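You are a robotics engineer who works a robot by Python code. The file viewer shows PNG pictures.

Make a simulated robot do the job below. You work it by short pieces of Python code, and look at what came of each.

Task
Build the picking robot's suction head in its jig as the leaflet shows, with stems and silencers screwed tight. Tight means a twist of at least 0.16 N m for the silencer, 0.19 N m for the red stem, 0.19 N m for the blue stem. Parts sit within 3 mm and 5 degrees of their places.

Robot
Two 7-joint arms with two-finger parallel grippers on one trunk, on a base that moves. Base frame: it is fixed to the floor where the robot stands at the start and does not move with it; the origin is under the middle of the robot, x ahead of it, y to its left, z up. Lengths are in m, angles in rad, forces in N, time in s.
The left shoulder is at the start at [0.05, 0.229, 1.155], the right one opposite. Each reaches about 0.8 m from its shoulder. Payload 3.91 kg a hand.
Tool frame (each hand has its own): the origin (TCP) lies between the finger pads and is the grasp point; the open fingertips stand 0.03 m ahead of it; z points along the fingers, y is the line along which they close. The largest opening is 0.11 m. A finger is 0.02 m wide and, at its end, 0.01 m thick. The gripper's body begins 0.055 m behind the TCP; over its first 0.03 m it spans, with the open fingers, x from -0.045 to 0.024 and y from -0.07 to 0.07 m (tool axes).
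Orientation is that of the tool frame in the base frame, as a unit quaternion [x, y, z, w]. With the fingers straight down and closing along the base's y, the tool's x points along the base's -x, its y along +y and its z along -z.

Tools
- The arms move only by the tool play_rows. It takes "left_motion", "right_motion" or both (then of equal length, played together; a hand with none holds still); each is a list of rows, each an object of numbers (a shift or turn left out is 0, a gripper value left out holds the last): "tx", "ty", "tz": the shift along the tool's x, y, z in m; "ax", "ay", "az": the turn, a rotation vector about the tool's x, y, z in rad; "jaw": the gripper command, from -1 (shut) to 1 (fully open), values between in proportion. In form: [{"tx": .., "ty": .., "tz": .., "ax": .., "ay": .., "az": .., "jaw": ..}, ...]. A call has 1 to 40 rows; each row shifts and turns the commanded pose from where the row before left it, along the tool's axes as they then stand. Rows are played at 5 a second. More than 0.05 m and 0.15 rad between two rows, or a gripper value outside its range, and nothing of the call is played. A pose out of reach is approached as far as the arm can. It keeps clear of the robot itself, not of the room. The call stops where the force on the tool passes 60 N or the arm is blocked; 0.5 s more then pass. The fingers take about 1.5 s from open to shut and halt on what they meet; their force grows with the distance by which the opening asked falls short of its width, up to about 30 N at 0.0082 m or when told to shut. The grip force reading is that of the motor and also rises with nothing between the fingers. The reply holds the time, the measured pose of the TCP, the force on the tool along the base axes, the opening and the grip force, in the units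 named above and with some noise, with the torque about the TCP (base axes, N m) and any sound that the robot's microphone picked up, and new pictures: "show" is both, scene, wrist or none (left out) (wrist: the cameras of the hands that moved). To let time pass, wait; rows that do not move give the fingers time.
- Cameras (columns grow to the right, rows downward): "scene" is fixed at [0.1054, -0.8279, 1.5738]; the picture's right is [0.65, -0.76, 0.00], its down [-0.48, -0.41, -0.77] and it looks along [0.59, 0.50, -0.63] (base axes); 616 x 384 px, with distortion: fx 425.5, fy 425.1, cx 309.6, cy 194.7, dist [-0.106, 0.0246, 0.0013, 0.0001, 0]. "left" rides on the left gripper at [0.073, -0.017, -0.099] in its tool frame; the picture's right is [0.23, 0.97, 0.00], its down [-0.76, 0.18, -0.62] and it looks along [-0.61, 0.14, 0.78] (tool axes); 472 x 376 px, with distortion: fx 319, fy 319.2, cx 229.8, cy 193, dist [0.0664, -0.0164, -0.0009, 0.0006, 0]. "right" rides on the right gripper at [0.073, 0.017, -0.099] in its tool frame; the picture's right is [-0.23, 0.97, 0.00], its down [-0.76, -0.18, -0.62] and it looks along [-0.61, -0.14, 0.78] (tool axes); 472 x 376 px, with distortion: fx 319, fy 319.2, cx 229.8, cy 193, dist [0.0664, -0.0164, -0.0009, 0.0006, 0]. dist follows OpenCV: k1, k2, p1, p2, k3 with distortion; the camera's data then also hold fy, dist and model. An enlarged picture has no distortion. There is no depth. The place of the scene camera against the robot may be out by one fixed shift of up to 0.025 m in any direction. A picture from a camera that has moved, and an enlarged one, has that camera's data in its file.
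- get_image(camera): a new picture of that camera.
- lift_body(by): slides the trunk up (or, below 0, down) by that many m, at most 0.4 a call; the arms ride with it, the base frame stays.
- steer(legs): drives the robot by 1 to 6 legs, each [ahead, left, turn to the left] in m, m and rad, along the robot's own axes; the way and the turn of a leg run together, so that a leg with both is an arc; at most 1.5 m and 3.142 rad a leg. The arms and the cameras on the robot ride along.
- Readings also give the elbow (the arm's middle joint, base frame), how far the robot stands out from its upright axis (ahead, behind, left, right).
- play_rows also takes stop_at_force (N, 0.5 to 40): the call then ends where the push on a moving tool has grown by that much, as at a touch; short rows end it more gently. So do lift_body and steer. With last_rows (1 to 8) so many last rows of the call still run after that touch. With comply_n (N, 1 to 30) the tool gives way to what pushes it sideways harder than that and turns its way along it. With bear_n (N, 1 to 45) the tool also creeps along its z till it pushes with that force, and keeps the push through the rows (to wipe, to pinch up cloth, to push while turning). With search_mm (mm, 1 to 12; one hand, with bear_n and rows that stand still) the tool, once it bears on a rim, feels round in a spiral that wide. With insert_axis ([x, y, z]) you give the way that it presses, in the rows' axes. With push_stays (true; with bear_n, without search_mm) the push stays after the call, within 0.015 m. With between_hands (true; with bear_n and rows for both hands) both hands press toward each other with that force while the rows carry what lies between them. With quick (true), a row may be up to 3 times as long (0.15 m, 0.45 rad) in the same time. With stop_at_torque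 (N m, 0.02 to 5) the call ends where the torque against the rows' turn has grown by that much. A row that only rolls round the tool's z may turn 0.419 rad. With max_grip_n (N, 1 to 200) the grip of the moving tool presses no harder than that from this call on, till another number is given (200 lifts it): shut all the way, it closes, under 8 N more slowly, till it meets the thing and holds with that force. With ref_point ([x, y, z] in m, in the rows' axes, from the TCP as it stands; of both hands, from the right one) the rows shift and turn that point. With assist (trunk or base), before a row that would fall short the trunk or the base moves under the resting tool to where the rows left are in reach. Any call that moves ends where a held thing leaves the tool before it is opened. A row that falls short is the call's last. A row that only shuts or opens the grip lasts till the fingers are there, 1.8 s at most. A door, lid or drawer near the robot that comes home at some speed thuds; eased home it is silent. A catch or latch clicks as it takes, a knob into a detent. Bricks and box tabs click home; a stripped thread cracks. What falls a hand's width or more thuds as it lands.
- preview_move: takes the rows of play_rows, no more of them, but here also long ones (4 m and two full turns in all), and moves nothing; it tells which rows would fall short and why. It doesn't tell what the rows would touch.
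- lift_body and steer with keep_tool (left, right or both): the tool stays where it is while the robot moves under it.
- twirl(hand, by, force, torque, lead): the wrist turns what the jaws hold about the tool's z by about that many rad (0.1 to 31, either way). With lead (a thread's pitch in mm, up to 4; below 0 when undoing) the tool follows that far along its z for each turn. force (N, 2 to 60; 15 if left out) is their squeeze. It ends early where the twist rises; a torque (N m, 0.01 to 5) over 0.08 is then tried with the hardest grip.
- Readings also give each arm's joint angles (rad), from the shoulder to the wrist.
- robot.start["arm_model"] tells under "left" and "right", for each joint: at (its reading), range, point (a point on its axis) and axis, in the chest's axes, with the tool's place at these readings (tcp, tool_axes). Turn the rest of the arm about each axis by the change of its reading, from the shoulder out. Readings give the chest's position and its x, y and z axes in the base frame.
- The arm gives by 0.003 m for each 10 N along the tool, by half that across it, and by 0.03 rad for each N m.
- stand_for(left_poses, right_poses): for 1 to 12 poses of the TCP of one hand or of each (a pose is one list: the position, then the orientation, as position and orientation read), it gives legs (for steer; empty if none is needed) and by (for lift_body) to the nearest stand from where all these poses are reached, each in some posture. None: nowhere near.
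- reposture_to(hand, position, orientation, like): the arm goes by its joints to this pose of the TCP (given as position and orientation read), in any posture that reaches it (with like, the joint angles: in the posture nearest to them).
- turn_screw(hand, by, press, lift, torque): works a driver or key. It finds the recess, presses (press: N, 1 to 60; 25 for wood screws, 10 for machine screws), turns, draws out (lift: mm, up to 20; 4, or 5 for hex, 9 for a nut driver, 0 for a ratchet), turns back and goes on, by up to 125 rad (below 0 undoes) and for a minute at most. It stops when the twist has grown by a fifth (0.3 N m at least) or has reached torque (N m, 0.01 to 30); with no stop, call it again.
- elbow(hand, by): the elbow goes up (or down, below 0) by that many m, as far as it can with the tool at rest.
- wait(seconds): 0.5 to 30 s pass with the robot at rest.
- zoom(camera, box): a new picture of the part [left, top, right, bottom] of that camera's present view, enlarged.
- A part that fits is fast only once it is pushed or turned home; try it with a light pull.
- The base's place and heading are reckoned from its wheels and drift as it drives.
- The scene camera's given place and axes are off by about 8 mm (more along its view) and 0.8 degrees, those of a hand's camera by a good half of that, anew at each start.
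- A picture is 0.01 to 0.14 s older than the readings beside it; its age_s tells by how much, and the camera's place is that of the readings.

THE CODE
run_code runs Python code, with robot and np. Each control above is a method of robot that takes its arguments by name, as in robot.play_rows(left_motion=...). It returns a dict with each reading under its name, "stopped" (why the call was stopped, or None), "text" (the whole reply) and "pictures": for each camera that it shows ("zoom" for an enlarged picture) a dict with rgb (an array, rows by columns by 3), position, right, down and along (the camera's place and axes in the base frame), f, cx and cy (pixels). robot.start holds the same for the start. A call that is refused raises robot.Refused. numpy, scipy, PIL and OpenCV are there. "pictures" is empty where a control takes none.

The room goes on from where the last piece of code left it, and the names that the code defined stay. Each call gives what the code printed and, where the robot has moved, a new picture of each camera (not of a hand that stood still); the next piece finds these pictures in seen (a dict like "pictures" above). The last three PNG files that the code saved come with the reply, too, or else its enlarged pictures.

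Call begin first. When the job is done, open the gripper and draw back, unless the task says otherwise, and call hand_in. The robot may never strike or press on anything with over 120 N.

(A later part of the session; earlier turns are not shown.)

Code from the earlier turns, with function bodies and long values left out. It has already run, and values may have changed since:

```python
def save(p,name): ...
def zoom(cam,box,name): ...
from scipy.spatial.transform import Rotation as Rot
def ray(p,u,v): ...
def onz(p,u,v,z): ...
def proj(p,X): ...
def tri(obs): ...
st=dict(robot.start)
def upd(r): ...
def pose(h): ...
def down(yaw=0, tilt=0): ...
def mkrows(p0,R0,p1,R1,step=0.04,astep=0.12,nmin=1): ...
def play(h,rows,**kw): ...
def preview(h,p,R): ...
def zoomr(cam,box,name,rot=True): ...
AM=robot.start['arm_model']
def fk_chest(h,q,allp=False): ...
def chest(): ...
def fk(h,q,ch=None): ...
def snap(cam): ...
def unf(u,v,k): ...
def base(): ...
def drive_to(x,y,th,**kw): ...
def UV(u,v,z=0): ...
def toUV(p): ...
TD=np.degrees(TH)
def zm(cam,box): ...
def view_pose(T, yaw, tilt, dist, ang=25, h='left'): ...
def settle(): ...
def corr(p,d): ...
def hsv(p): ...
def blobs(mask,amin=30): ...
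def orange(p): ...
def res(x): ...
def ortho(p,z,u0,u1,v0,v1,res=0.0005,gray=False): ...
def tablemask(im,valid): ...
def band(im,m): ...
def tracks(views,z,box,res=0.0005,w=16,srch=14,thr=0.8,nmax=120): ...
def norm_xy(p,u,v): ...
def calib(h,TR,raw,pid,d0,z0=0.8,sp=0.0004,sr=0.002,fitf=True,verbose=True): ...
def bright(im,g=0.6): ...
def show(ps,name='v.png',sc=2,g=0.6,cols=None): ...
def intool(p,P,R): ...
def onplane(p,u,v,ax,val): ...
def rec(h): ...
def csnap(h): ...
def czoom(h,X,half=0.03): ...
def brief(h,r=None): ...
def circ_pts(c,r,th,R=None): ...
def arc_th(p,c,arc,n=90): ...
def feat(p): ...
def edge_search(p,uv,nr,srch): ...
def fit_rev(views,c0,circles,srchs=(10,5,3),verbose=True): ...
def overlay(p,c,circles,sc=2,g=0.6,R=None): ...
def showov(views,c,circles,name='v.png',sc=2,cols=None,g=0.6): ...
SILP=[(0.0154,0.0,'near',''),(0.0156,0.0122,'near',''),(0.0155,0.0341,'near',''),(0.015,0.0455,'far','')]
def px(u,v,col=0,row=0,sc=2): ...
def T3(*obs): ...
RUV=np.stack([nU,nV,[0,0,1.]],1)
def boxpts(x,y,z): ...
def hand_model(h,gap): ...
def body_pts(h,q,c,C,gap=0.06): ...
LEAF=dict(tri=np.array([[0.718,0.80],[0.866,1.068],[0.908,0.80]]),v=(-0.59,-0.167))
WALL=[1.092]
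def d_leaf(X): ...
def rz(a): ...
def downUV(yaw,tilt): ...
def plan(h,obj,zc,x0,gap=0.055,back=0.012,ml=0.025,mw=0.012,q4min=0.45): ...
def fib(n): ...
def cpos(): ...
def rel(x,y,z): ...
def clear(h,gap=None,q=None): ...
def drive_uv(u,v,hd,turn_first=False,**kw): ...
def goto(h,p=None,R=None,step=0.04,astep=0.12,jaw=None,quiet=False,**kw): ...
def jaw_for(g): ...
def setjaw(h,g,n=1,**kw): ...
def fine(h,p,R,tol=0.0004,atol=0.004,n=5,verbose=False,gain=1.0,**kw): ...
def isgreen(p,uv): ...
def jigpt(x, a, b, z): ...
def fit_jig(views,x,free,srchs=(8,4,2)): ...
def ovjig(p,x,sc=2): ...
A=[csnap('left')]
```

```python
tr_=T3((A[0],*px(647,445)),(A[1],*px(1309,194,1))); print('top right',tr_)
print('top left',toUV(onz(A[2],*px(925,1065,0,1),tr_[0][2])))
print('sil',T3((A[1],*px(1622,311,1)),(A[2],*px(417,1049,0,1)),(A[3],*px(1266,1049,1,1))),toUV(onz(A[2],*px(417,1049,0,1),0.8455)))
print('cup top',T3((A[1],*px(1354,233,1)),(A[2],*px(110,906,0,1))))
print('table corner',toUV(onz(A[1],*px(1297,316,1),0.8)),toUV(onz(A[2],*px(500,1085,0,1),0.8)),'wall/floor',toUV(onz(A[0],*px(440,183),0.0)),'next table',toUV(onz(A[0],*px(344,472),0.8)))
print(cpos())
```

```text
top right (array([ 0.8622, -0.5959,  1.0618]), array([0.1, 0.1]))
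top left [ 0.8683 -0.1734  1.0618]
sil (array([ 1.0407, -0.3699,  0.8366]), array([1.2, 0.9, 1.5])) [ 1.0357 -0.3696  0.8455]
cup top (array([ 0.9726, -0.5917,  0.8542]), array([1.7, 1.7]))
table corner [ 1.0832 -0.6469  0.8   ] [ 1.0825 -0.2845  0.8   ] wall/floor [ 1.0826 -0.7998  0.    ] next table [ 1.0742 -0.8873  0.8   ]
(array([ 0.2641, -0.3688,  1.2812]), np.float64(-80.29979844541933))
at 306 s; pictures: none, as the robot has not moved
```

```python
LEAF['tri']=np.array([[0.716,0.80],[0.866,1.063],[0.905,0.80]]); LEAF['v']=(-0.598,-0.172); WALL[0]=1.085
def jac(h,q):
    P,R,pts,axs=fk_chest(h,q,True); return P,R,np.vstack([np.cross(axs,P-pts).T,axs.T]),pts
def ik(h,p,R,q0,ch=None,it=60):
    c,C=ch or chest(); pc=C.T@(np.array(p)-c); Rc=C.T@R.as_matrix(); q=np.array(q0,float)
    for i in range(it):
        P,Rr,J,_=jac(h,q); e=np.r_[pc-P,Rot.from_matrix(Rc@Rr.T).as_rotvec()]
        if np.abs(e).max()<1e-5: return q,True
        dq=J.T@np.linalg.solve(J@J.T+1e-5*np.eye(6),e); q=q+dq*min(1,0.2/np.abs(dq).max())
    return q,False
def selfmotion(h,p,R,q0,ch=None,ds=0.08,n=40):
    q,ok=ik(h,p,R,q0,ch)
    if not ok: return []
    lim=np.array(AM[h]['range']); out=[q]
    for sgn in (1,-1):
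        qq=q.copy(); prev=None; L=[]
        for i in range(n):
            nv=np.linalg.svd(jac(h,qq)[2])[2][-1]
            nv=nv*(sgn if prev is None else np.sign(nv@prev)); prev=nv
            qq,ok=ik(h,p,R,qq+nv*ds,ch)
            if not ok or (qq<lim[:,0]).any() or (qq>lim[:,1]).any(): break
            L.append(qq)
        out=out+L if sgn==1 else L[::-1]+out
    return out
S2=UV(1.036,-0.3696,0.8)
for yaw,tilt in ((0,-8),):
    R=down(TD+yaw,tilt); P=S2+[0,0,0.832-0.8]-R.apply([0,0,0.022]); print(yaw,tilt,toUV(P))
    sm=selfmotion('left',P,R,[1.3,1.7,-1.3,0.9,1.7,-1.0,0.8],ds=0.2,n=25)
    for q in sm: print(q.round(2),toUV(chest()[0]+chest()[1]@fk_chest('left',q,True)[2][3]).round(3),{k:float(v) for k,v in clear('left',0.055,q).items()})
```

```text
0 -8 [ 1.0329 -0.3696  0.8538]
[-1.08  1.57 -0.17  0.94  2.58 -0.56  0.28] [ 0.805 -0.332  1.262] {'leaf_hand': 0.025, 'leaf_arm': 0.05, 'wall': 0.016, 'low': 0.023}
[-0.94  1.57 -0.32  0.94  2.58 -0.56  0.27] [ 0.805 -0.333  1.262] {'leaf_hand': 0.025, 'leaf_arm': 0.05, 'wall': 0.016, 'low': 0.023}
[-0.8   1.57 -0.46  0.94  2.58 -0.56  0.27] [ 0.805 -0.333  1.262] {'leaf_hand': 0.025, 'leaf_arm': 0.05, 'wall': 0.016, 'low': 0.023}
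[-0.66  1.57 -0.6   0.94  2.59 -0.56  0.27] [ 0.805 -0.333  1.262] {'leaf_hand': 0.025, 'leaf_arm': 0.05, 'wall': 0.016, 'low': 0.023}
[-0.52  1.57 -0.74  0.94  2.59 -0.56  0.27] [ 0.805 -0.333  1.262] {'leaf_hand': 0.025, 'leaf_arm': 0.05, 'wall': 0.016, 'low': 0.023}
[-0.38  1.57 -0.88  0.94  2.59 -0.56  0.27] [ 0.805 -0.333  1.262] {'leaf_hand': 0.025, 'leaf_arm': 0.05, 'wall': 0.016, 'low': 0.023}
[-0.24  1.57 -1.02  0.94  2.59 -0.56  0.27] [ 0.805 -0.333  1.262] {'leaf_hand': 0.025, 'leaf_arm': 0.05, 'wall': 0.016, 'low': 0.023}
[-0.1   1.57 -1.17  0.94  2.59 -0.56  0.27] [ 0.805 -0.333  1.262] {'leaf_hand': 0.025, 'leaf_arm': 0.05, 'wall': 0.016, 'low': 0.023}
[ 0.04  1.57 -1.31  0.94  2.59 -0.56  0.27] [ 0.805 -0.333  1.262] {'leaf_hand': 0.025, 'leaf_arm': 0.05, 'wall': 0.016, 'low': 0.023}
[ 0.19  1.57 -1.45  0.94  2.59 -0.56  0.27] [ 0.805 -0.333  1.262] {'leaf_hand': 0.025, 'leaf_arm': 0.05, 'wall': 0.016, 'low': 0.023}
[ 0.33  1.57 -1.59  0.94  2.59 -0.56  0.27] [ 0.805 -0.333  1.262] {'leaf_hand': 0.025, 'leaf_arm': 0.05, 'wall': 0.016, 'low': 0.023}
[ 0.47  1.57 -1.73  0.94  2.59 -0.56  0.27] [ 0.805 -0.333  1.262] {'leaf_hand': 0.025, 'leaf_arm': 0.05, 'wall': 0.016, 'low': 0.023}
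[ 0.61  1.57 -1.87  0.94  2.59 -0.56  0.27] [ 0.805 -0.333  1.262] {'leaf_hand': 0.025, 'leaf_arm': 0.05, 'wall': 0.016, 'low': 0.023}
[ 0.75  1.57 -2.01  0.94  2.59 -0.56  0.27] [ 0.805 -0.333  1.262] {'leaf_hand': 0.025, 'leaf_arm': 0.05, 'wall': 0.016, 'low': 0.023}
[ 0.89  1.57 -2.16  0.94  2.59 -0.56  0.27] [ 0.805 -0.333  1.262] {'leaf_hand': 0.025, 'leaf_arm': 0.05, 'wall': 0.016, 'low': 0.023}
[ 1.03  1.57 -2.3   0.94  2.59 -0.56  0.27] [ 0.805 -0.333  1.262] {'leaf_hand': 0.025, 'leaf_arm': 0.05, 'wall': 0.016, 'low': 0.023}
[ 1.17  1.57 -2.44  0.94  2.59 -0.56  0.27] [ 0.805 -0.333  1.262] {'leaf_hand': 0.025, 'leaf_arm': 0.05, 'wall': 0.016, 'low': 0.023}
at 306 s; pictures: none, as the robot has not moved
```

```python
def chUV(u,v,hd,z): return (UV(u,v,z),rz(np.radians(hd+TD)))
def clear(h,gap=None,q=None,ch=None):
    c,C=ch or chest(); X,r,P,R=body_pts(h,st[h+'_joint angles'] if q is None else q,RUV.T@c,RUV.T@C,gap or st[h+'_finger_gap'])
    dlf=d_leaf(X)-r; n=len(hand_model(h,.1)[1])
    return {k:round(float(v),3) for k,v in dict(leaf_hand=dlf[:n].min(),leaf_arm=dlf[n:].min(),wall=(WALL[0]-X[:,0]-r).min(),low=(X[:,2]-r).min()-0.8).items()}
R=down(TD,-6); P=S2+[0,0,0.832-0.8]-R.apply([0,0,0.022])
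for stand in ((0.264,-0.29,-80),(0.264,-0.33,-72)):
    ch=chUV(*stand,1.281); print(stand)
    for q in selfmotion('left',P,R,[1.0,1.2,-1.6,0.9,1.9,-1.0,0.5],ch,ds=0.25,n=12): print(q.round(2),toUV(ch[0]+ch[1]@fk_chest('left',q,True)[2][3]).round(3),clear('left',0.055,q,ch))
```

```text
(0.264, -0.29, -80)
[-0.25  1.03  0.41  0.85  1.03 -1.23  0.57] [ 0.76  -0.233  1.128] {'leaf_hand': 0.03, 'leaf_arm': -0.024, 'wall': 0.013, 'low': 0.023}
[-0.31  1.1   0.28  0.85  1.2  -1.15  0.61] [ 0.769 -0.229  1.147] {'leaf_hand': 0.03, 'leaf_arm': -0.01, 'wall': 0.013, 'low': 0.023}
[-0.35  1.18  0.13  0.85  1.37 -1.07  0.64] [ 0.778 -0.229  1.166] {'leaf_hand': 0.03, 'leaf_arm': 0.004, 'wall': 0.013, 'low': 0.023}
[-0.36  1.25 -0.02  0.85  1.53 -1.    0.65] [ 0.786 -0.233  1.183] {'leaf_hand': 0.03, 'leaf_arm': 0.016, 'wall': 0.013, 'low': 0.023}
[-0.33  1.32 -0.19  0.85  1.68 -0.93  0.65] [ 0.792 -0.24   1.198] {'leaf_hand': 0.03, 'leaf_arm': 0.025, 'wall': 0.013, 'low': 0.023}
[-0.27  1.37 -0.38  0.85  1.8  -0.88  0.64] [ 0.796 -0.247  1.21 ] {'leaf_hand': 0.03, 'leaf_arm': 0.032, 'wall': 0.013, 'low': 0.023}
[-0.16  1.41 -0.57  0.85  1.9  -0.84  0.62] [ 0.799 -0.253  1.218] {'leaf_hand': 0.03, 'leaf_arm': 0.037, 'wall': 0.013, 'low': 0.023}
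[-0.04  1.43 -0.76  0.85  1.98 -0.81  0.6 ] [ 0.801 -0.259  1.223] {'leaf_hand': 0.03, 'leaf_arm': 0.04, 'wall': 0.013, 'low': 0.023}
[ 0.1   1.45 -0.96  0.85  2.05 -0.78  0.59] [ 0.802 -0.263  1.228] {'leaf_hand': 0.03, 'leaf_arm': 0.042, 'wall': 0.013, 'low': 0.023}
[ 0.25  1.46 -1.15  0.85  2.1  -0.76  0.57] [ 0.803 -0.267  1.231] {'leaf_hand': 0.03, 'leaf_arm': 0.044, 'wall': 0.013, 'low': 0.023}
[ 0.4   1.46 -1.34  0.85  2.15 -0.75  0.56] [ 0.804 -0.271  1.234] {'leaf_hand': 0.03, 'leaf_arm': 0.045, 'wall': 0.013, 'low': 0.023}
[ 0.56  1.46 -1.53  0.85  2.2  -0.74  0.55] [ 0.805 -0.274  1.237] {'leaf_hand': 0.03, 'leaf_arm': 0.046, 'wall': 0.013, 'low': 0.023}
[ 0.71  1.46 -1.72  0.85  2.25 -0.72  0.53] [ 0.805 -0.278  1.239] {'leaf_hand': 0.03, 'leaf_arm': 0.047, 'wall': 0.013, 'low': 0.023}
[ 0.86  1.46 -1.91  0.85  2.3  -0.71  0.51] [ 0.806 -0.282  1.241] {'leaf_hand': 0.03, 'leaf_arm': 0.048, 'wall': 0.013, 'low': 0.023}
[ 1.01  1.45 -2.1   0.85  2.36 -0.69  0.49] [ 0.806 -0.286  1.244] {'leaf_hand': 0.03, 'leaf_arm': 0.049, 'wall': 0.013, 'low': 0.023}
[ 1.15  1.44 -2.29  0.85  2.43 -0.68  0.47] [ 0.807 -0.291  1.246] {'leaf_hand': 0.03, 'leaf_arm': 0.05, 'wall': 0.013, 'low': 0.023}
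[ 1.28  1.42 -2.48  0.85  2.52 -0.66  0.43] [ 0.807 -0.298  1.249] {'leaf_hand': 0.03, 'leaf_arm': 0.051, 'wall': 0.013, 'low': 0.023}
(0.264, -0.33, -72)
[ 0.06  0.88  0.49  0.85  0.66 -1.36  0.43] [ 0.738 -0.259  1.091] {'leaf_hand': 0.03, 'leaf_arm': -0.039, 'wall': 0.013, 'low': 0.023}
[ 0.01  0.95  0.35  0.85  0.83 -1.31  0.49] [ 0.747 -0.247  1.106] {'leaf_hand': 0.03, 'leaf_arm': -0.036, 'wall': 0.013, 'low': 0.023}
[-0.03  1.02  0.21  0.85  0.99 -1.24  0.55] [ 0.756 -0.238  1.123] {'leaf_hand': 0.03, 'leaf_arm': -0.027, 'wall': 0.013, 'low': 0.023}
[-0.05  1.1   0.05  0.85  1.15 -1.17  0.59] [ 0.764 -0.233  1.141] {'leaf_hand': 0.03, 'leaf_arm': -0.015, 'wall': 0.013, 'low': 0.023}
[-0.05  1.17 -0.12  0.85  1.3  -1.1   0.62] [ 0.773 -0.232  1.158] {'leaf_hand': 0.03, 'leaf_arm': -0.002, 'wall': 0.013, 'low': 0.023}
[-0.01  1.24 -0.3   0.85  1.44 -1.04  0.63] [ 0.779 -0.234  1.173] {'leaf_hand': 0.03, 'leaf_arm': 0.009, 'wall': 0.013, 'low': 0.023}
[ 0.06  1.29 -0.49  0.85  1.56 -0.98  0.64] [ 0.785 -0.238  1.186] {'leaf_hand': 0.03, 'leaf_arm': 0.017, 'wall': 0.013, 'low': 0.023}
[ 0.15  1.32 -0.68  0.85  1.66 -0.94  0.63] [ 0.789 -0.242  1.197] {'leaf_hand': 0.03, 'leaf_arm': 0.024, 'wall': 0.013, 'low': 0.023}
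[ 0.27  1.35 -0.88  0.85  1.75 -0.9   0.63] [ 0.792 -0.247  1.205] {'leaf_hand': 0.03, 'leaf_arm': 0.029, 'wall': 0.013, 'low': 0.023}
[ 0.4   1.37 -1.08  0.85  1.83 -0.86  0.62] [ 0.795 -0.251  1.212] {'leaf_hand': 0.03, 'leaf_arm': 0.033, 'wall': 0.013, 'low': 0.023}
[ 0.53  1.38 -1.27  0.85  1.9  -0.84  0.61] [ 0.797 -0.256  1.217] {'leaf_hand': 0.03, 'leaf_arm': 0.037, 'wall': 0.013, 'low': 0.023}
[ 0.67  1.39 -1.47  0.85  1.97 -0.81  0.59] [ 0.799 -0.26   1.222] {'leaf_hand': 0.03, 'leaf_arm': 0.039, 'wall': 0.013, 'low': 0.023}
[ 0.81  1.39 -1.66  0.85  2.04 -0.79  0.58] [ 0.8   -0.265  1.227] {'leaf_hand': 0.03, 'leaf_arm': 0.041, 'wall': 0.013, 'low': 0.023}
[ 0.95  1.38 -1.85  0.85  2.11 -0.76  0.56] [ 0.802 -0.27   1.231] {'leaf_hand': 0.03, 'leaf_arm': 0.043, 'wall': 0.013, 'low': 0.023}
[ 1.08  1.37 -2.05  0.85  2.19 -0.74  0.54] [ 0.803 -0.276  1.236] {'leaf_hand': 0.03, 'leaf_arm': 0.045, 'wall': 0.013, 'low': 0.023}
[ 1.2   1.35 -2.24  0.85  2.28 -0.71  0.51] [ 0.804 -0.283  1.24 ] {'leaf_hand': 0.03, 'leaf_arm': 0.047, 'wall': 0.013, 'low': 0.023}
[ 1.32  1.33 -2.43  0.85  2.38 -0.69  0.47] [ 0.805 -0.291  1.244] {'leaf_hand': 0.03, 'leaf_arm': 0.049, 'wall': 0.013, 'low': 0.023}
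at 306 s; pictures: none, as the robot has not moved
```

```python
goto('left',UV(0.86,-0.45,1.19),down(TD,0))
drive_uv(0.262,-0.29,cpos()[1]); brief('left')
def gmove(h,p,R,step=0.025,astep=0.12,mins=dict(leaf_hand=0.015,leaf_arm=0.02,wall=0.008),sub=0.0125,force=5,gap=None):
    p0,R0=pose(h); p=np.array(p,float); rv=(R0.inv()*R).as_rotvec()
    n=int(max(1,np.ceil(np.linalg.norm(p-p0)/step),np.ceil(np.linalg.norm(rv)/astep)))
    for i in range(1,n+1):
        pi=p0+(p-p0)*i/n; Ri=R0*Rot.from_rotvec(rv*i/n)
        q,ok=ik(h,pi,Ri,st[h+'_joint angles']); c=clear(h,gap,q)
        if not ok or any(c[k]<v for k,v in mins.items()): brief(h); raise RuntimeError('predicted %s %s %s'%(ok,c,q))
        r=goto(h,pi,Ri,step=sub,astep=0.06,quiet=True,**({'stop_at_force':force} if force else {})); c=clear(h,gap)
        if r['stopped'] or any(c[k]<v for k,v in mins.items()): brief(h); raise RuntimeError('actual %s'%c)
    brief(h); print('   ',c)
setjaw('left',0.06)
gmove('left',UV(1.0,-0.37,1.14),down(TD,0),step=0.05,force=None)
settle(); zz=czoom('left',UV(1.036,-0.37,0.82),0.08); show([zz])
```

```text
l t 307.0 uvz [ 0.8611 -0.4504  1.188 ] z [-0.006  0.002 -1.   ] yaw -0.2 F [-0.4  0.7  0. ] T [-0.03 -0.02  0.03] gap 0.1102 gf 0.1 q [ 1.35  2.17 -1.17  1.92  1.77 -1.74  1.19] el [ 0.73 -0.19  1.32] 
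drive dt 1.6 chest (array([ 0.2633, -0.2901,  1.2831]), np.float64(-80.31125643646251)) None
l t 308.6 uvz [ 0.8606 -0.3701  1.1887] z [-0.006 -0.    -1.   ] yaw -0.3 F [-0.4 -0.7 -0.5] T [0.02 0.   0.02] gap 0.1102 gf 0.0 q [ 1.35  2.17 -1.17  1.92  1.77 -1.74  1.19] el [ 0.74 -0.1   1.32] 
l t 314.1 uvz [ 1.001  -0.3705  1.1397] z [-0.002  0.002 -1.   ] yaw -0.3 F [ 0.1  0.  -1.3] T [-0.01  0.01  0.  ] gap 0.0597 gf 0.1 q [ 1.27  1.92 -1.27  1.3   1.66 -1.61  0.79] el [ 0.78 -0.17  1.32] 
    {'leaf_hand': 0.132, 'leaf_arm': 0.197, 'wall': 0.036, 'low': 0.309}
at 315 s; pictures: scene, right, left, v.png
```

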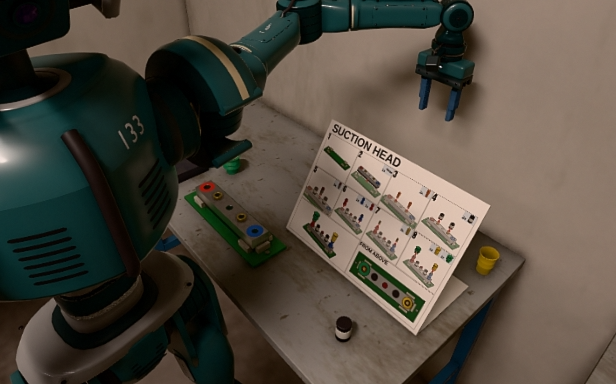

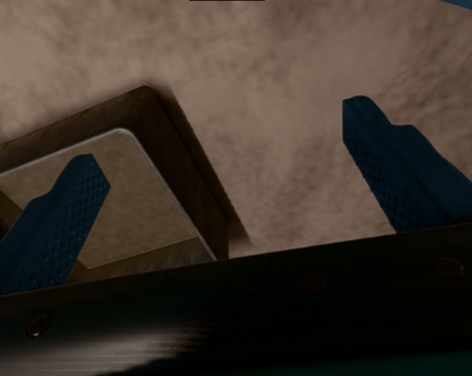

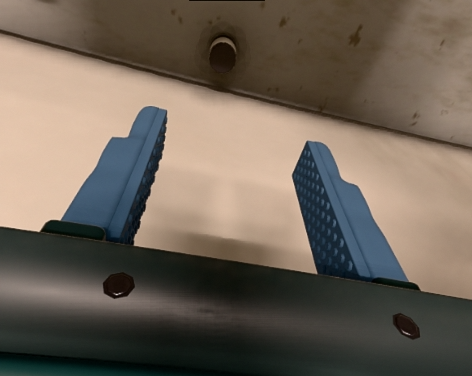

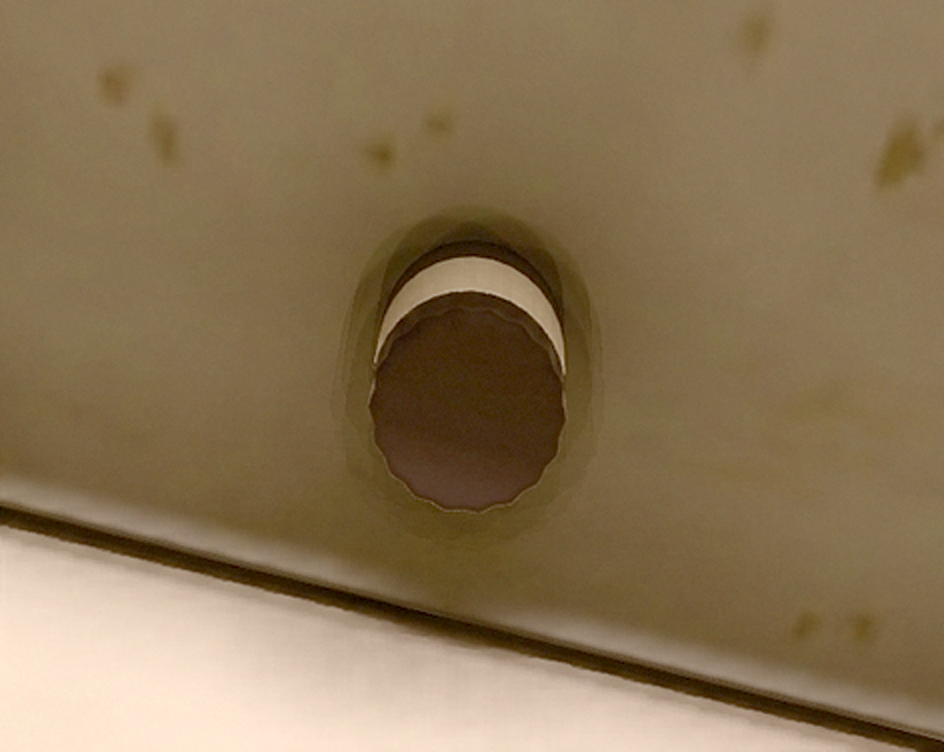

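```python
SP=[(r,z+0.8,a,f) for r,z,a,f in SILP]
c2,_=fit_rev([zz],onz(zz,*px(468,410),0.8455),SP,srchs=(8,4))
print('table edge',toUV(onz(zz,*px(470,623),0.8)),'wall',toUV(onz(zz,*px(466,643),0.78)))
gmove('left',UV(1.015,-0.37,1.06),down(TD,0))
gmove('left',UV(1.018,-0.37,0.96),down(TD,-2))
settle(); zz2=czoom('left',np.r_[c2,0.82],0.05)
c2,_=fit_rev([zz2],c2,SP,srchs=(8,4)); showov([zz2],c2,SP)
```

```text
axis uv [ 1.0406 -0.3694] circles [(np.float64(0.0154), np.float64(0.8)), (np.float64(0.0156), np.float64(0.8122)), (np.float64(0.0155), np.float64(0.8341)), (np.float64(0.015), np.float64(0.8455))] med res 0.45
table edge [ 1.0907 -0.3591  0.8   ] wall [ 1.1021 -0.3577  0.78  ]
l t 319.6 uvz [ 1.0143 -0.371   1.0601] z [-0.004  0.006 -1.   ] yaw 0.0 F [-0.3 -0.4 -0.4] T [0.   0.06 0.02] gap 0.0597 gf 0.1 q [ 1.28  1.85 -1.52  1.21  1.73 -1.39  0.75] el [ 0.78 -0.19  1.3 ] 
    {'leaf_hand': 0.099, 'leaf_arm': 0.171, 'wall': 0.022, 'low': 0.23}
l t 325.7 uvz [ 1.0197 -0.3727  0.9602] z [ 0.035 -0.007 -0.999] yaw 0.3 F [ 0.1  0.2 -0.3] T [-0.02  0.02  0.04] gap 0.0597 gf 0.1 q [ 1.21  1.74 -1.82  1.12  1.9  -1.03  0.7 ] el [ 0.8  -0.22  1.29] 
    {'leaf_hand': 0.04, 'leaf_arm': 0.111, 'wall': 0.022, 'low': 0.129}
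axis uv [ 1.0394 -0.3693] circles [(np.float64(0.0154), np.float64(0.8)), (np.float64(0.0156), np.float64(0.8122)), (np.float64(0.0155), np.float64(0.8341)), (np.float64(0.015), np.float64(0.8455))] med res 0.64
at 326 s; pictures: scene, left, v.png
```

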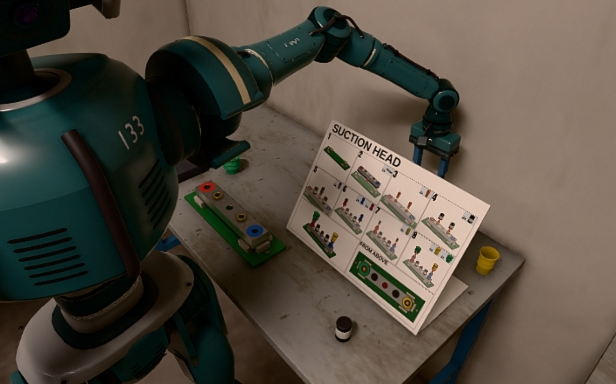

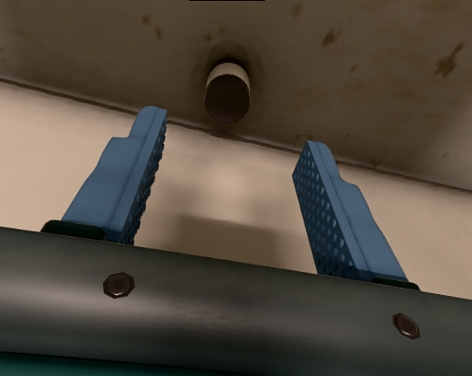

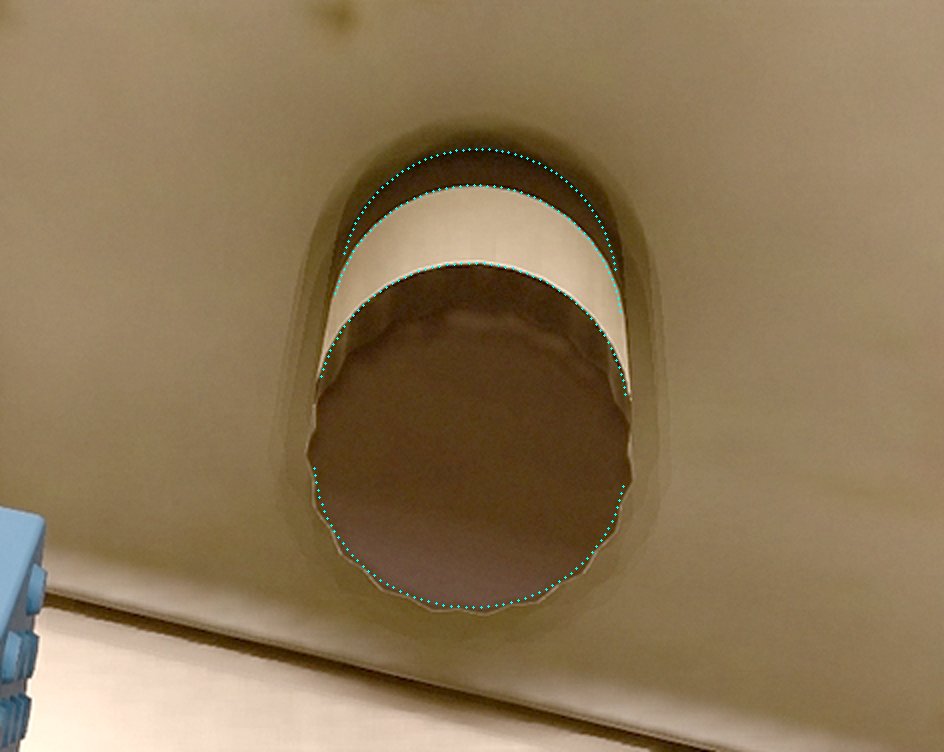

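```python
WALL[0]=1.092
S2=UV(1.0396,-0.3693,0.832); Rs=down(TD,-6); Pg=S2-Rs.apply([0,0,0.022])
gmove('left',Pg-Rs.apply([0,0,0.05]),Rs,step=0.02)
gmove('left',Pg,Rs,step=0.0125,sub=0.004,mins=dict(leaf_hand=0.015,leaf_arm=0.02,wall=0.008))
print(toUV(pose('left')[0]-Pg))
```

```text
l t 330.0 uvz [ 1.0314 -0.3693  0.904 ] z [ 0.101 -0.006 -0.995] yaw 0.0 F [-0.1  0.4  0.3] T [-0.02 -0.01 -0.01] gap 0.0597 gf 0.0 q [ 1.12  1.61 -1.98  1.    2.07 -0.81  0.63] el [ 0.8  -0.25  1.27] 
    {'leaf_hand': 0.036, 'leaf_arm': 0.078, 'wall': 0.021, 'low': 0.073}
l t 335.0 uvz [ 1.0356 -0.3702  0.8535] z [ 0.108  0.    -0.994] yaw -0.1 F [0.7 0.  0.4] T [-0.    0.01  0.01] gap 0.0597 gf 0.1 q [ 0.94  1.44 -2.04  0.81  2.39 -0.7   0.47] el [ 0.8  -0.29  1.24] 
    {'leaf_hand': 0.032, 'leaf_arm': 0.049, 'wall': 0.017, 'low': 0.023}
[-0.0017 -0.0009 -0.0004]
at 335 s; pictures: scene, left
```

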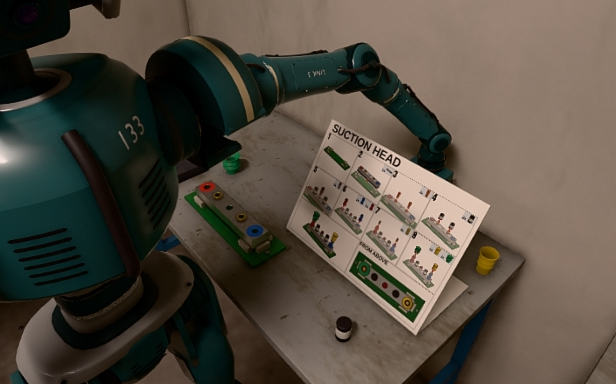

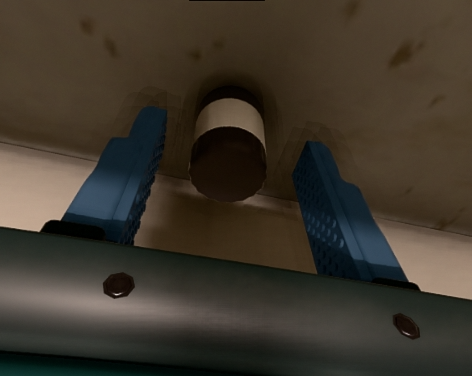

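```python
r=play('left',[{'jaw':-1}],max_grip_n=20); settle(); brief('left'); GS2=pose('left')
gmove('left',pose('left')[0]+UV(-0.005,0,0.05),Rs,step=0.0125,force=None)
gmove('left',UV(1.02,-0.37,0.97),down(TD,-3),force=None)
gmove('left',UV(1.015,-0.37,1.06),down(TD,0),force=None)
gmove('left',UV(1.0,-0.37,1.17),down(TD,0),step=0.04,force=None)
```

```text
l t 337.0 uvz [ 1.0355 -0.3702  0.8535] z [ 0.108  0.    -0.994] yaw -0.1 F [ 0.1  0.7 -0.4] T [-0.01 -0.   -0.01] gap 0.0308 gf 17.0 q [ 0.94  1.44 -2.04  0.81  2.39 -0.7   0.47] el [ 0.8  -0.29  1.24] 
l t 341.1 uvz [ 1.0286 -0.3695  0.904 ] z [ 0.106  0.004 -0.994] yaw -0.1 F [ 0.6  0.1 -0.8] T [-0.    0.01  0.04] gap 0.0308 gf 16.9 q [ 1.09  1.62 -1.94  1.03  2.03 -0.8   0.66] el [ 0.8  -0.25  1.27] 
    {'leaf_hand': 0.033, 'leaf_arm': 0.077, 'wall': 0.024, 'low': 0.074}
l t 343.6 uvz [ 1.0203 -0.3695  0.9702] z [ 0.052  0.002 -0.999] yaw -0.3 F [-0.7 -0.8  0.6] T [ 0.02  0.02 -0.04] gap 0.0308 gf 16.7 q [ 1.14  1.76 -1.74  1.16  1.87 -1.04  0.72] el [ 0.8  -0.21  1.3 ] 
    {'leaf_hand': 0.04, 'leaf_arm': 0.118, 'wall': 0.03, 'low': 0.14}
l t 348.0 uvz [ 1.0149 -0.3705  1.0597] z [ 0.004 -0.002 -1.   ] yaw 0.3 F [ 0.6 -0.6 -0.7] T [-0.02 -0.    0.02] gap 0.0308 gf 17.4 q [ 1.08  1.87 -1.41  1.22  1.81 -1.33  0.74] el [ 0.78 -0.19  1.32] 
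    {'leaf_hand': 0.098, 'leaf_arm': 0.178, 'wall': 0.03, 'low': 0.23}
l t 350.9 uvz [ 0.9997 -0.3697  1.1713] z [-0.01  -0.003 -1.   ] yaw 0.2 F [0.8 0.  0.1] T [ 0.   -0.03  0.02] gap 0.0308 gf 17.5 q [ 1.16  1.92 -1.12  1.27  1.69 -1.67  0.79] el [ 0.78 -0.17  1.33] 
    {'leaf_hand': 0.146, 'leaf_arm': 0.211, 'wall': 0.042, 'low': 0.341}
at 351 s; pictures: scene, left
```

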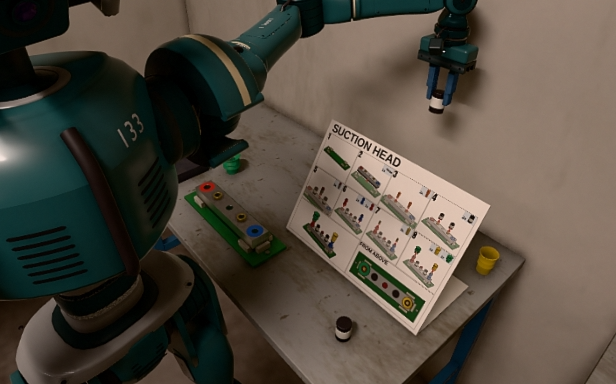

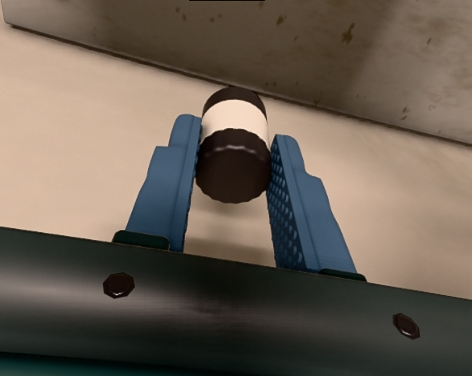

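```python
gmove('left',UV(0.86,-0.42,1.18),down(TD,0),step=0.05,force=None)
drive_uv(0.10,-0.28,cpos()[1]); brief('left')
gmove('left',UV(0.62,-0.385,1.05),down(TD-20,0),step=0.05,force=None)
settle(); p=csnap('left'); show([p])
zz=czoom('left',UV(0.604,-0.49,0.82),0.06); c1,_=fit_rev([zz],UV(0.604,-0.495),SP,srchs=(30,15,8,4)); showov([p,zz],c1,SP)
Rrel=GS2[1]; print(GS2[0])
```

```text
l t 354.9 uvz [ 0.8613 -0.421   1.1797] z [ 0.  0. -1.] yaw -0.1 F [-0.5  0.6 -1. ] T [ 0.   -0.07  0.05] gap 0.0308 gf 17.4 q [ 1.19  2.05 -1.08  1.87  1.78 -1.66  1.28] el [ 0.76 -0.14  1.34] 
    {'leaf_hand': 0.086, 'leaf_arm': 0.228, 'wall': 0.182, 'low': 0.349}
drive dt 2.2 chest (array([ 0.1005, -0.2794,  1.2843]), np.float64(-80.45448648082424)) None
l t 357.1 uvz [ 0.6984 -0.4128  1.1794] z [-0.002 -0.    -1.   ] yaw -0.2 F [0.4 0.5 0.3] T [-0.02 -0.02  0.  ] gap 0.0308 gf 17.6 q [ 1.19  2.05 -1.08  1.87  1.78 -1.66  1.28] el [ 0.6  -0.13  1.34] 
l t 362.8 uvz [ 0.6193 -0.3836  1.0503] z [-0.004  0.002 -1.   ] yaw -20.1 F [ 0.5 -0.6  0. ] T [-0.    0.02  0.  ] gap 0.0308 gf 17.5 q [ 1.17  2.15 -1.52  2.23  1.57 -1.21  1.13] el [ 0.58 -0.11  1.35] 
    {'leaf_hand': 0.177, 'leaf_arm': 0.262, 'wall': 0.422, 'low': 0.221}
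axis uv [ 0.6022 -0.4922] circles [(np.float64(0.0154), np.float64(0.8)), (np.float64(0.0156), np.float64(0.8122)), (np.float64(0.0155), np.float64(0.8341)), (np.float64(0.015), np.float64(0.8455))] med res 0.75
[ 0.9659 -0.5256  0.8535]
at 363 s; pictures: scene, right, left, v.png
```

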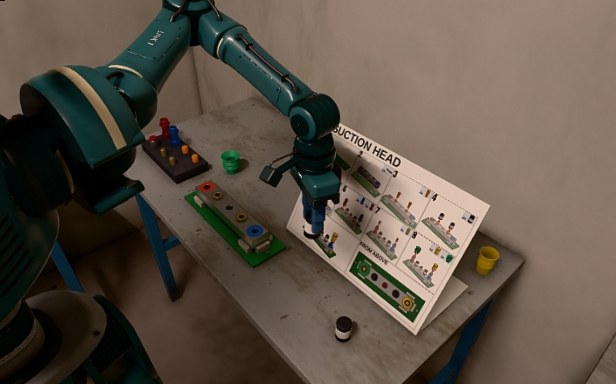

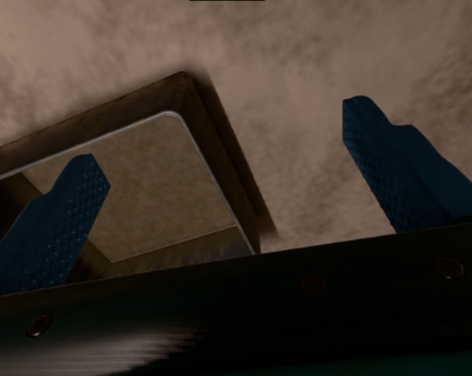

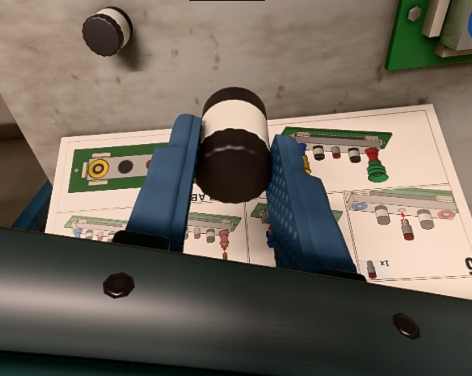

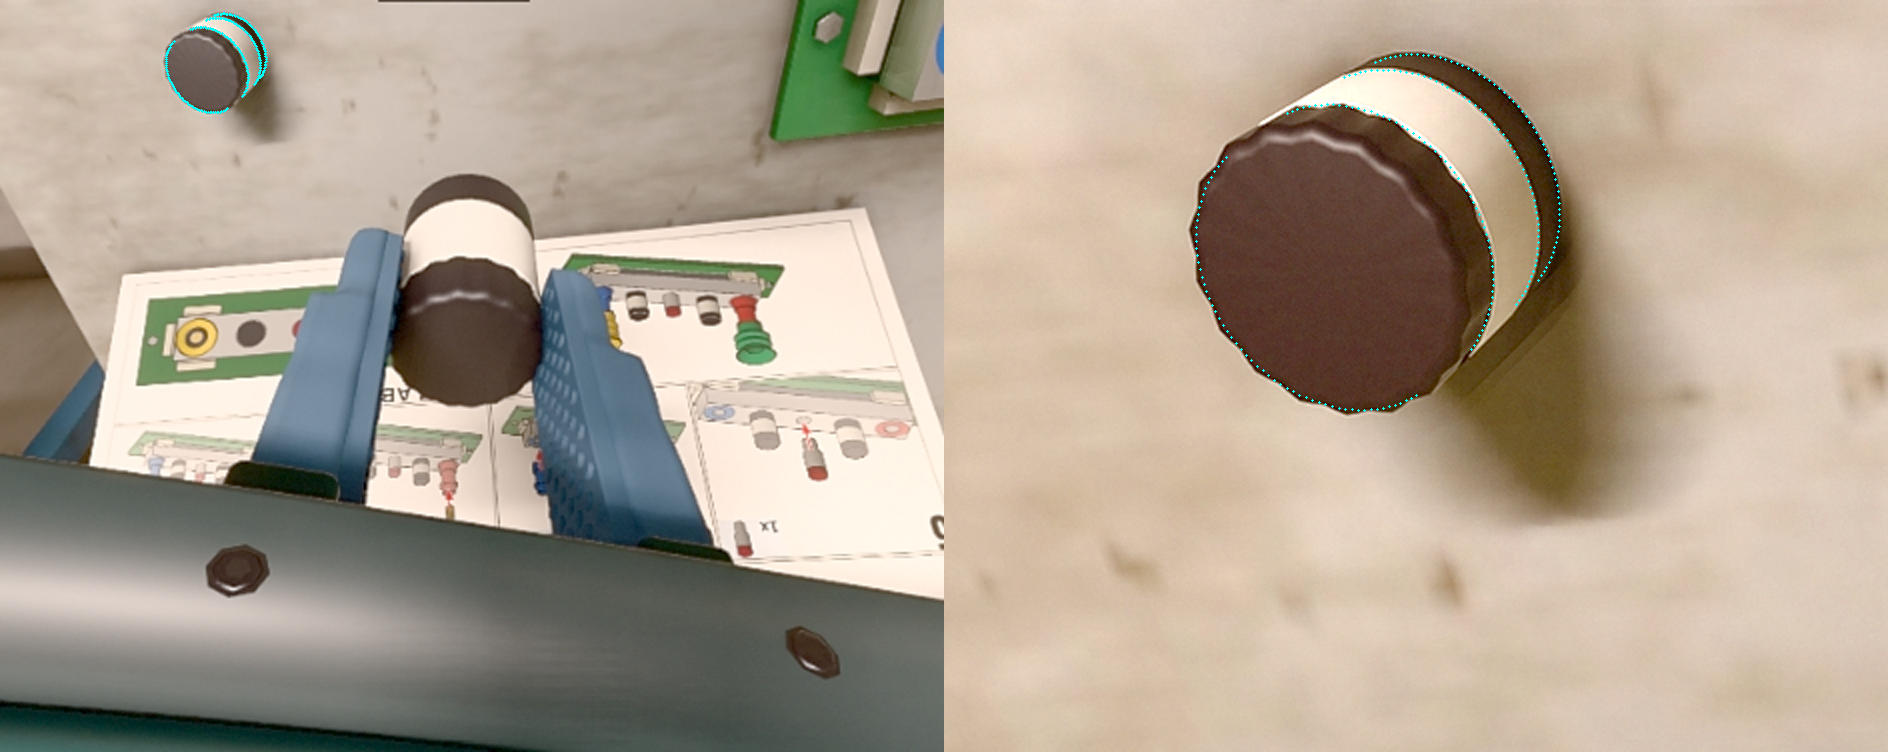

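```python
Rp=Rot.from_euler('z',-40,degrees=True)*GS2[1]
goto('left',UV(0.625,-0.39,0.875),Rp,step=0.02)
r=goto('left',UV(0.625,-0.39,0.850),Rp,step=0.002,stop_at_force=3)
setjaw('left',0.06); settle(); brief('left')
goto('left',pose('left')[0]+[0,0,0.06],step=0.012,quiet=True)
goto('left',UV(0.62,-0.42,1.0),down(TD-40,0),quiet=True)
# scan for the yellow cup
CUP=np.array([0.976,-0.590,0.83])
best=[]
for vs in (-0.5,-0.56,-0.62):
  ch=chUV(0.262,vs,-80,1.282)
  for yaw in (-90,-45,30,60,90):
    for tilt,roll in ((0,0),(-12,0),(-25,0)):
        R=down(TD+yaw,tilt); P=UV(*CUP)-R.apply([0,0,0.02])
        sm=selfmotion('left',P,R,[1.0,1.5,-1.9,1.0,2.1,-0.8,0.5+np.radians(yaw)],ch,ds=0.4,n=1)
        if not sm: continue
        q=sm[len(sm)//2]; c=clear('left',0.07,q,ch); best.append((min(c['leaf_hand'],c['leaf_arm']),vs,yaw,tilt,c,q.round(2)))
for b in sorted(best,key=lambda b:-b[0])[:16]: print(b)
```

```text
l t 365.5 uvz [ 0.6252 -0.3914  0.8745] z [ 0.087 -0.074 -0.993] yaw -40.2 F [0.4 0.5 0.5] T [-0.01  0.01 -0.01] gap 0.0308 gf 16.8 q [ 1.03  1.79 -1.99  2.    1.01 -0.63  1.21] el [ 0.63 -0.2   1.3 ] 
l t 368.5 uvz [ 0.626  -0.3905  0.8528] z [ 0.08  -0.068 -0.994] yaw -40.1 F [-0.3 -0.7  0.8] T [-0.03  0.01  0.  ] gap 0.0308 gf 17.3 q [ 1.01  1.72 -2.02  1.94  0.99 -0.58  1.26] el [ 0.64 -0.21  1.29] STOP: stopped in row 13 (left hand): the force on the tool changed by as much as was asked; the commanded pose now lies on the row's line, as far along as the tool got
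l t 370.4 uvz [ 0.625  -0.3893  0.8557] z [ 0.079 -0.066 -0.995] yaw -40.1 F [ 0.1  0.  -0.4] T [-0.    0.03  0.01] gap 0.0597 gf 0.1 q [ 1.01  1.73 -2.02  1.95  0.99 -0.58  1.26] el [ 0.63 -0.21  1.29] 
(0.031, -0.5, 30, 0, {'leaf_hand': 0.031, 'leaf_arm': 0.033, 'wall': 0.065, 'low': 0.02}, array([ 0.94,  1.53, -1.94,  1.08,  2.18, -0.72,  1.19]))
(0.031, -0.56, 30, 0, {'leaf_hand': 0.031, 'leaf_arm': 0.035, 'wall': 0.065, 'low': 0.02}, array([ 0.88,  1.62, -2.02,  1.12,  2.35, -0.64,  1.01]))
(0.031, -0.62, 30, 0, {'leaf_hand': 0.031, 'leaf_arm': 0.035, 'wall': 0.065, 'low': 0.02}, array([ 0.89,  1.66, -2.18,  1.11,  2.61, -0.58,  0.75]))
(0.028, -0.5, -90, 0, {'leaf_hand': 0.028, 'leaf_arm': 0.033, 'wall': 0.058, 'low': 0.02}, array([ 0.94,  1.53, -1.94,  1.08,  2.18, -0.72, -0.9 ]))
(0.028, -0.5, 90, 0, {'leaf_hand': 0.028, 'leaf_arm': 0.033, 'wall': 0.058, 'low': 0.02}, array([ 0.94,  1.53, -1.94,  1.08,  2.18, -0.72,  2.24]))
(0.028, -0.56, -90, 0, {'leaf_hand': 0.028, 'leaf_arm': 0.035, 'wall': 0.058, 'low': 0.02}, array([ 0.88,  1.62, -2.02,  1.12,  2.35, -0.64, -1.08]))
(0.028, -0.56, 90, 0, {'leaf_hand': 0.028, 'leaf_arm': 0.035, 'wall': 0.058, 'low': 0.02}, array([ 0.88,  1.62, -2.02,  1.12,  2.35, -0.64,  2.06]))
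(0.028, -0.56, 90, -12, {'leaf_hand': 0.028, 'leaf_arm': 0.031, 'wall': 0.058, 'low': 0.018}, array([ 0.94,  1.54, -1.99,  1.08,  2.01, -0.82,  2.35]))
(0.028, -0.56, 90, -25, {'leaf_hand': 0.028, 'leaf_arm': 0.028, 'wall': 0.058, 'low': 0.016}, array([ 0.97,  1.42, -2.  ,  0.98,  1.84, -1.03,  2.49]))
(0.028, -0.62, -90, 0, {'leaf_hand': 0.028, 'leaf_arm': 0.035, 'wall': 0.058, 'low': 0.02}, array([ 0.89,  1.66, -2.18,  1.11,  2.61, -0.58, -1.34]))
(0.028, -0.62, 90, 0, {'leaf_hand': 0.028, 'leaf_arm': 0.035, 'wall': 0.058, 'low': 0.02}, array([ 0.89,  1.66, -2.18,  1.11,  2.61, -0.58,  1.8 ]))
(0.028, -0.62, 90, -12, {'leaf_hand': 0.028, 'leaf_arm': 0.034, 'wall': 0.058, 'low': 0.018}, array([ 0.88,  1.62, -2.07,  1.11,  2.14, -0.72,  2.21]))
(0.028, -0.62, 90, -25, {'leaf_hand': 0.028, 'leaf_arm': 0.039, 'wall': 0.058, 'low': 0.016}, array([ 0.9 ,  1.51, -2.04,  1.04,  1.89, -0.92,  2.43]))
(0.027, -0.5, -90, -12, {'leaf_hand': 0.027, 'leaf_arm': 0.032, 'wall': 0.058, 'low': 0.018}, array([ 0.87,  1.58, -1.98,  1.1 ,  2.66, -0.57, -1.32]))
(0.027, -0.5, 90, -12, {'leaf_hand': 0.028, 'leaf_arm': 0.027, 'wall': 0.058, 'low': 0.018}, array([ 1.  ,  1.44, -1.95,  1.01,  1.94, -0.92,  2.44]))
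(0.027, -0.56, -90, -12, {'leaf_hand': 0.027, 'leaf_arm': 0.033, 'wall': 0.058, 'low': 0.018}, array([ 0.89,  1.64, -2.15,  1.11,  2.95, -0.56, -1.61]))
at 373 s; pictures: scene, left
```

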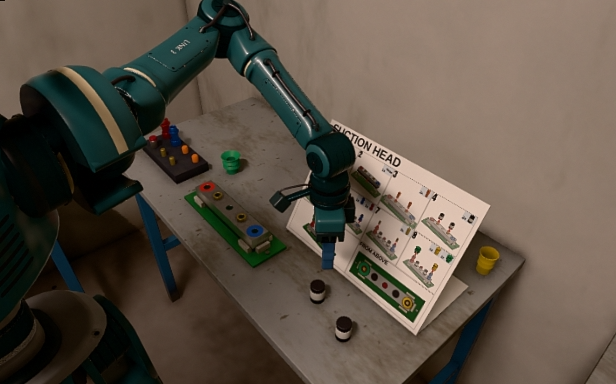

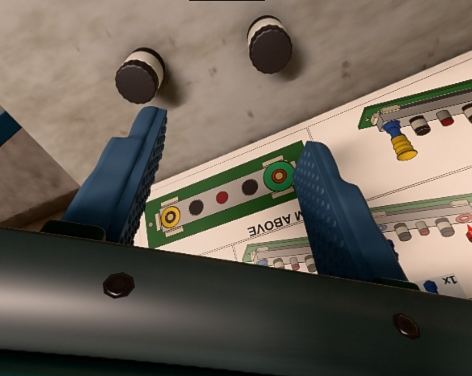

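```python
goto('left',UV(0.66,-0.40,1.17),down(TD+10,0))
drive_uv(0.10,-0.50,cpos()[1]); 
for u in (0.22,0.245,0.26):
    r=drive_uv(u,-0.50,cpos()[1])
    if r['stopped']: break
brief('left'); setjaw('left',0.075)
gmove('left',UV(0.90,-0.60,1.17),down(TD+20,0),step=0.05,force=None); settle(); Y=[csnap('left'),czoom('left',UV(0.976,-0.59,0.83),0.06)]
gmove('left',UV(0.985,-0.62,1.12),down(TD+55,0),step=0.05,force=None); settle(); Y+=[csnap('left'),czoom('left',UV(0.976,-0.59,0.83),0.06)]
show(Y,cols=2)
```

```text
l t 375.2 uvz [ 0.658  -0.3986  1.1699] z [ 0.005 -0.003 -1.   ] yaw 10.5 F [ 0.5  0.3 -0.1] T [ 0.01  0.   -0.01] gap 0.0597 gf 0.1 q [ 1.2   2.14 -1.13  2.06  1.8  -1.59  1.55] el [ 0.58 -0.11  1.35] 
drive dt 2.1 chest (array([ 0.099 , -0.4991,  1.2859]), np.float64(-80.56340254398171)) None
drive dt 1.8 chest (array([ 0.2186, -0.5011,  1.2848]), np.float64(-80.58058971019423)) None
drive dt 2.6 chest (array([ 0.2333, -0.5017,  1.2861]), np.float64(-80.56340254398171)) stopped in leg 1: the robot was blocked (the scanner: something stands in the base's way); the commanded pose is now the measured one
l t 381.7 uvz [ 0.7919 -0.6208  1.1693] z [ 0.004 -0.001 -1.   ] yaw 10.1 F [ 0.8 -0.3  0.2] T [-0.02  0.02 -0.04] gap 0.0597 gf 0.0 q [ 1.2   2.14 -1.13  2.06  1.8  -1.59  1.54] el [ 0.71 -0.33  1.35] STOP: stopped in leg 1: the robot was blocked (the scanner: something stands in the base's way); the commanded pose is now the measured one
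l t 386.5 uvz [ 0.9005 -0.6007  1.169 ] z [-0.003  0.005 -1.   ] yaw 19.9 F [ 0.3  0.1 -0.2] T [0.03 0.   0.01] gap 0.0749 gf 0.1 q [ 1.13  2.05 -1.14  1.62  1.77 -1.6   1.37] el [ 0.73 -0.35  1.35] 
    {'leaf_hand': 0.078, 'leaf_arm': 0.246, 'wall': 0.141, 'low': 0.34}
l t 392.0 uvz [ 0.9846 -0.6208  1.1197] z [-0.003 -0.002 -1.   ] yaw 54.9 F [ 0.5 -0.3 -0.1] T [0.02 0.   0.  ] gap 0.0749 gf 0.1 q [ 1.04  1.81 -1.15  1.18  1.72 -1.53  1.76] el [ 0.76 -0.42  1.32] 
    {'leaf_hand': 0.079, 'leaf_arm': 0.206, 'wall': 0.046, 'low': 0.29}
at 393 s; pictures: scene, right, left, v.png
```

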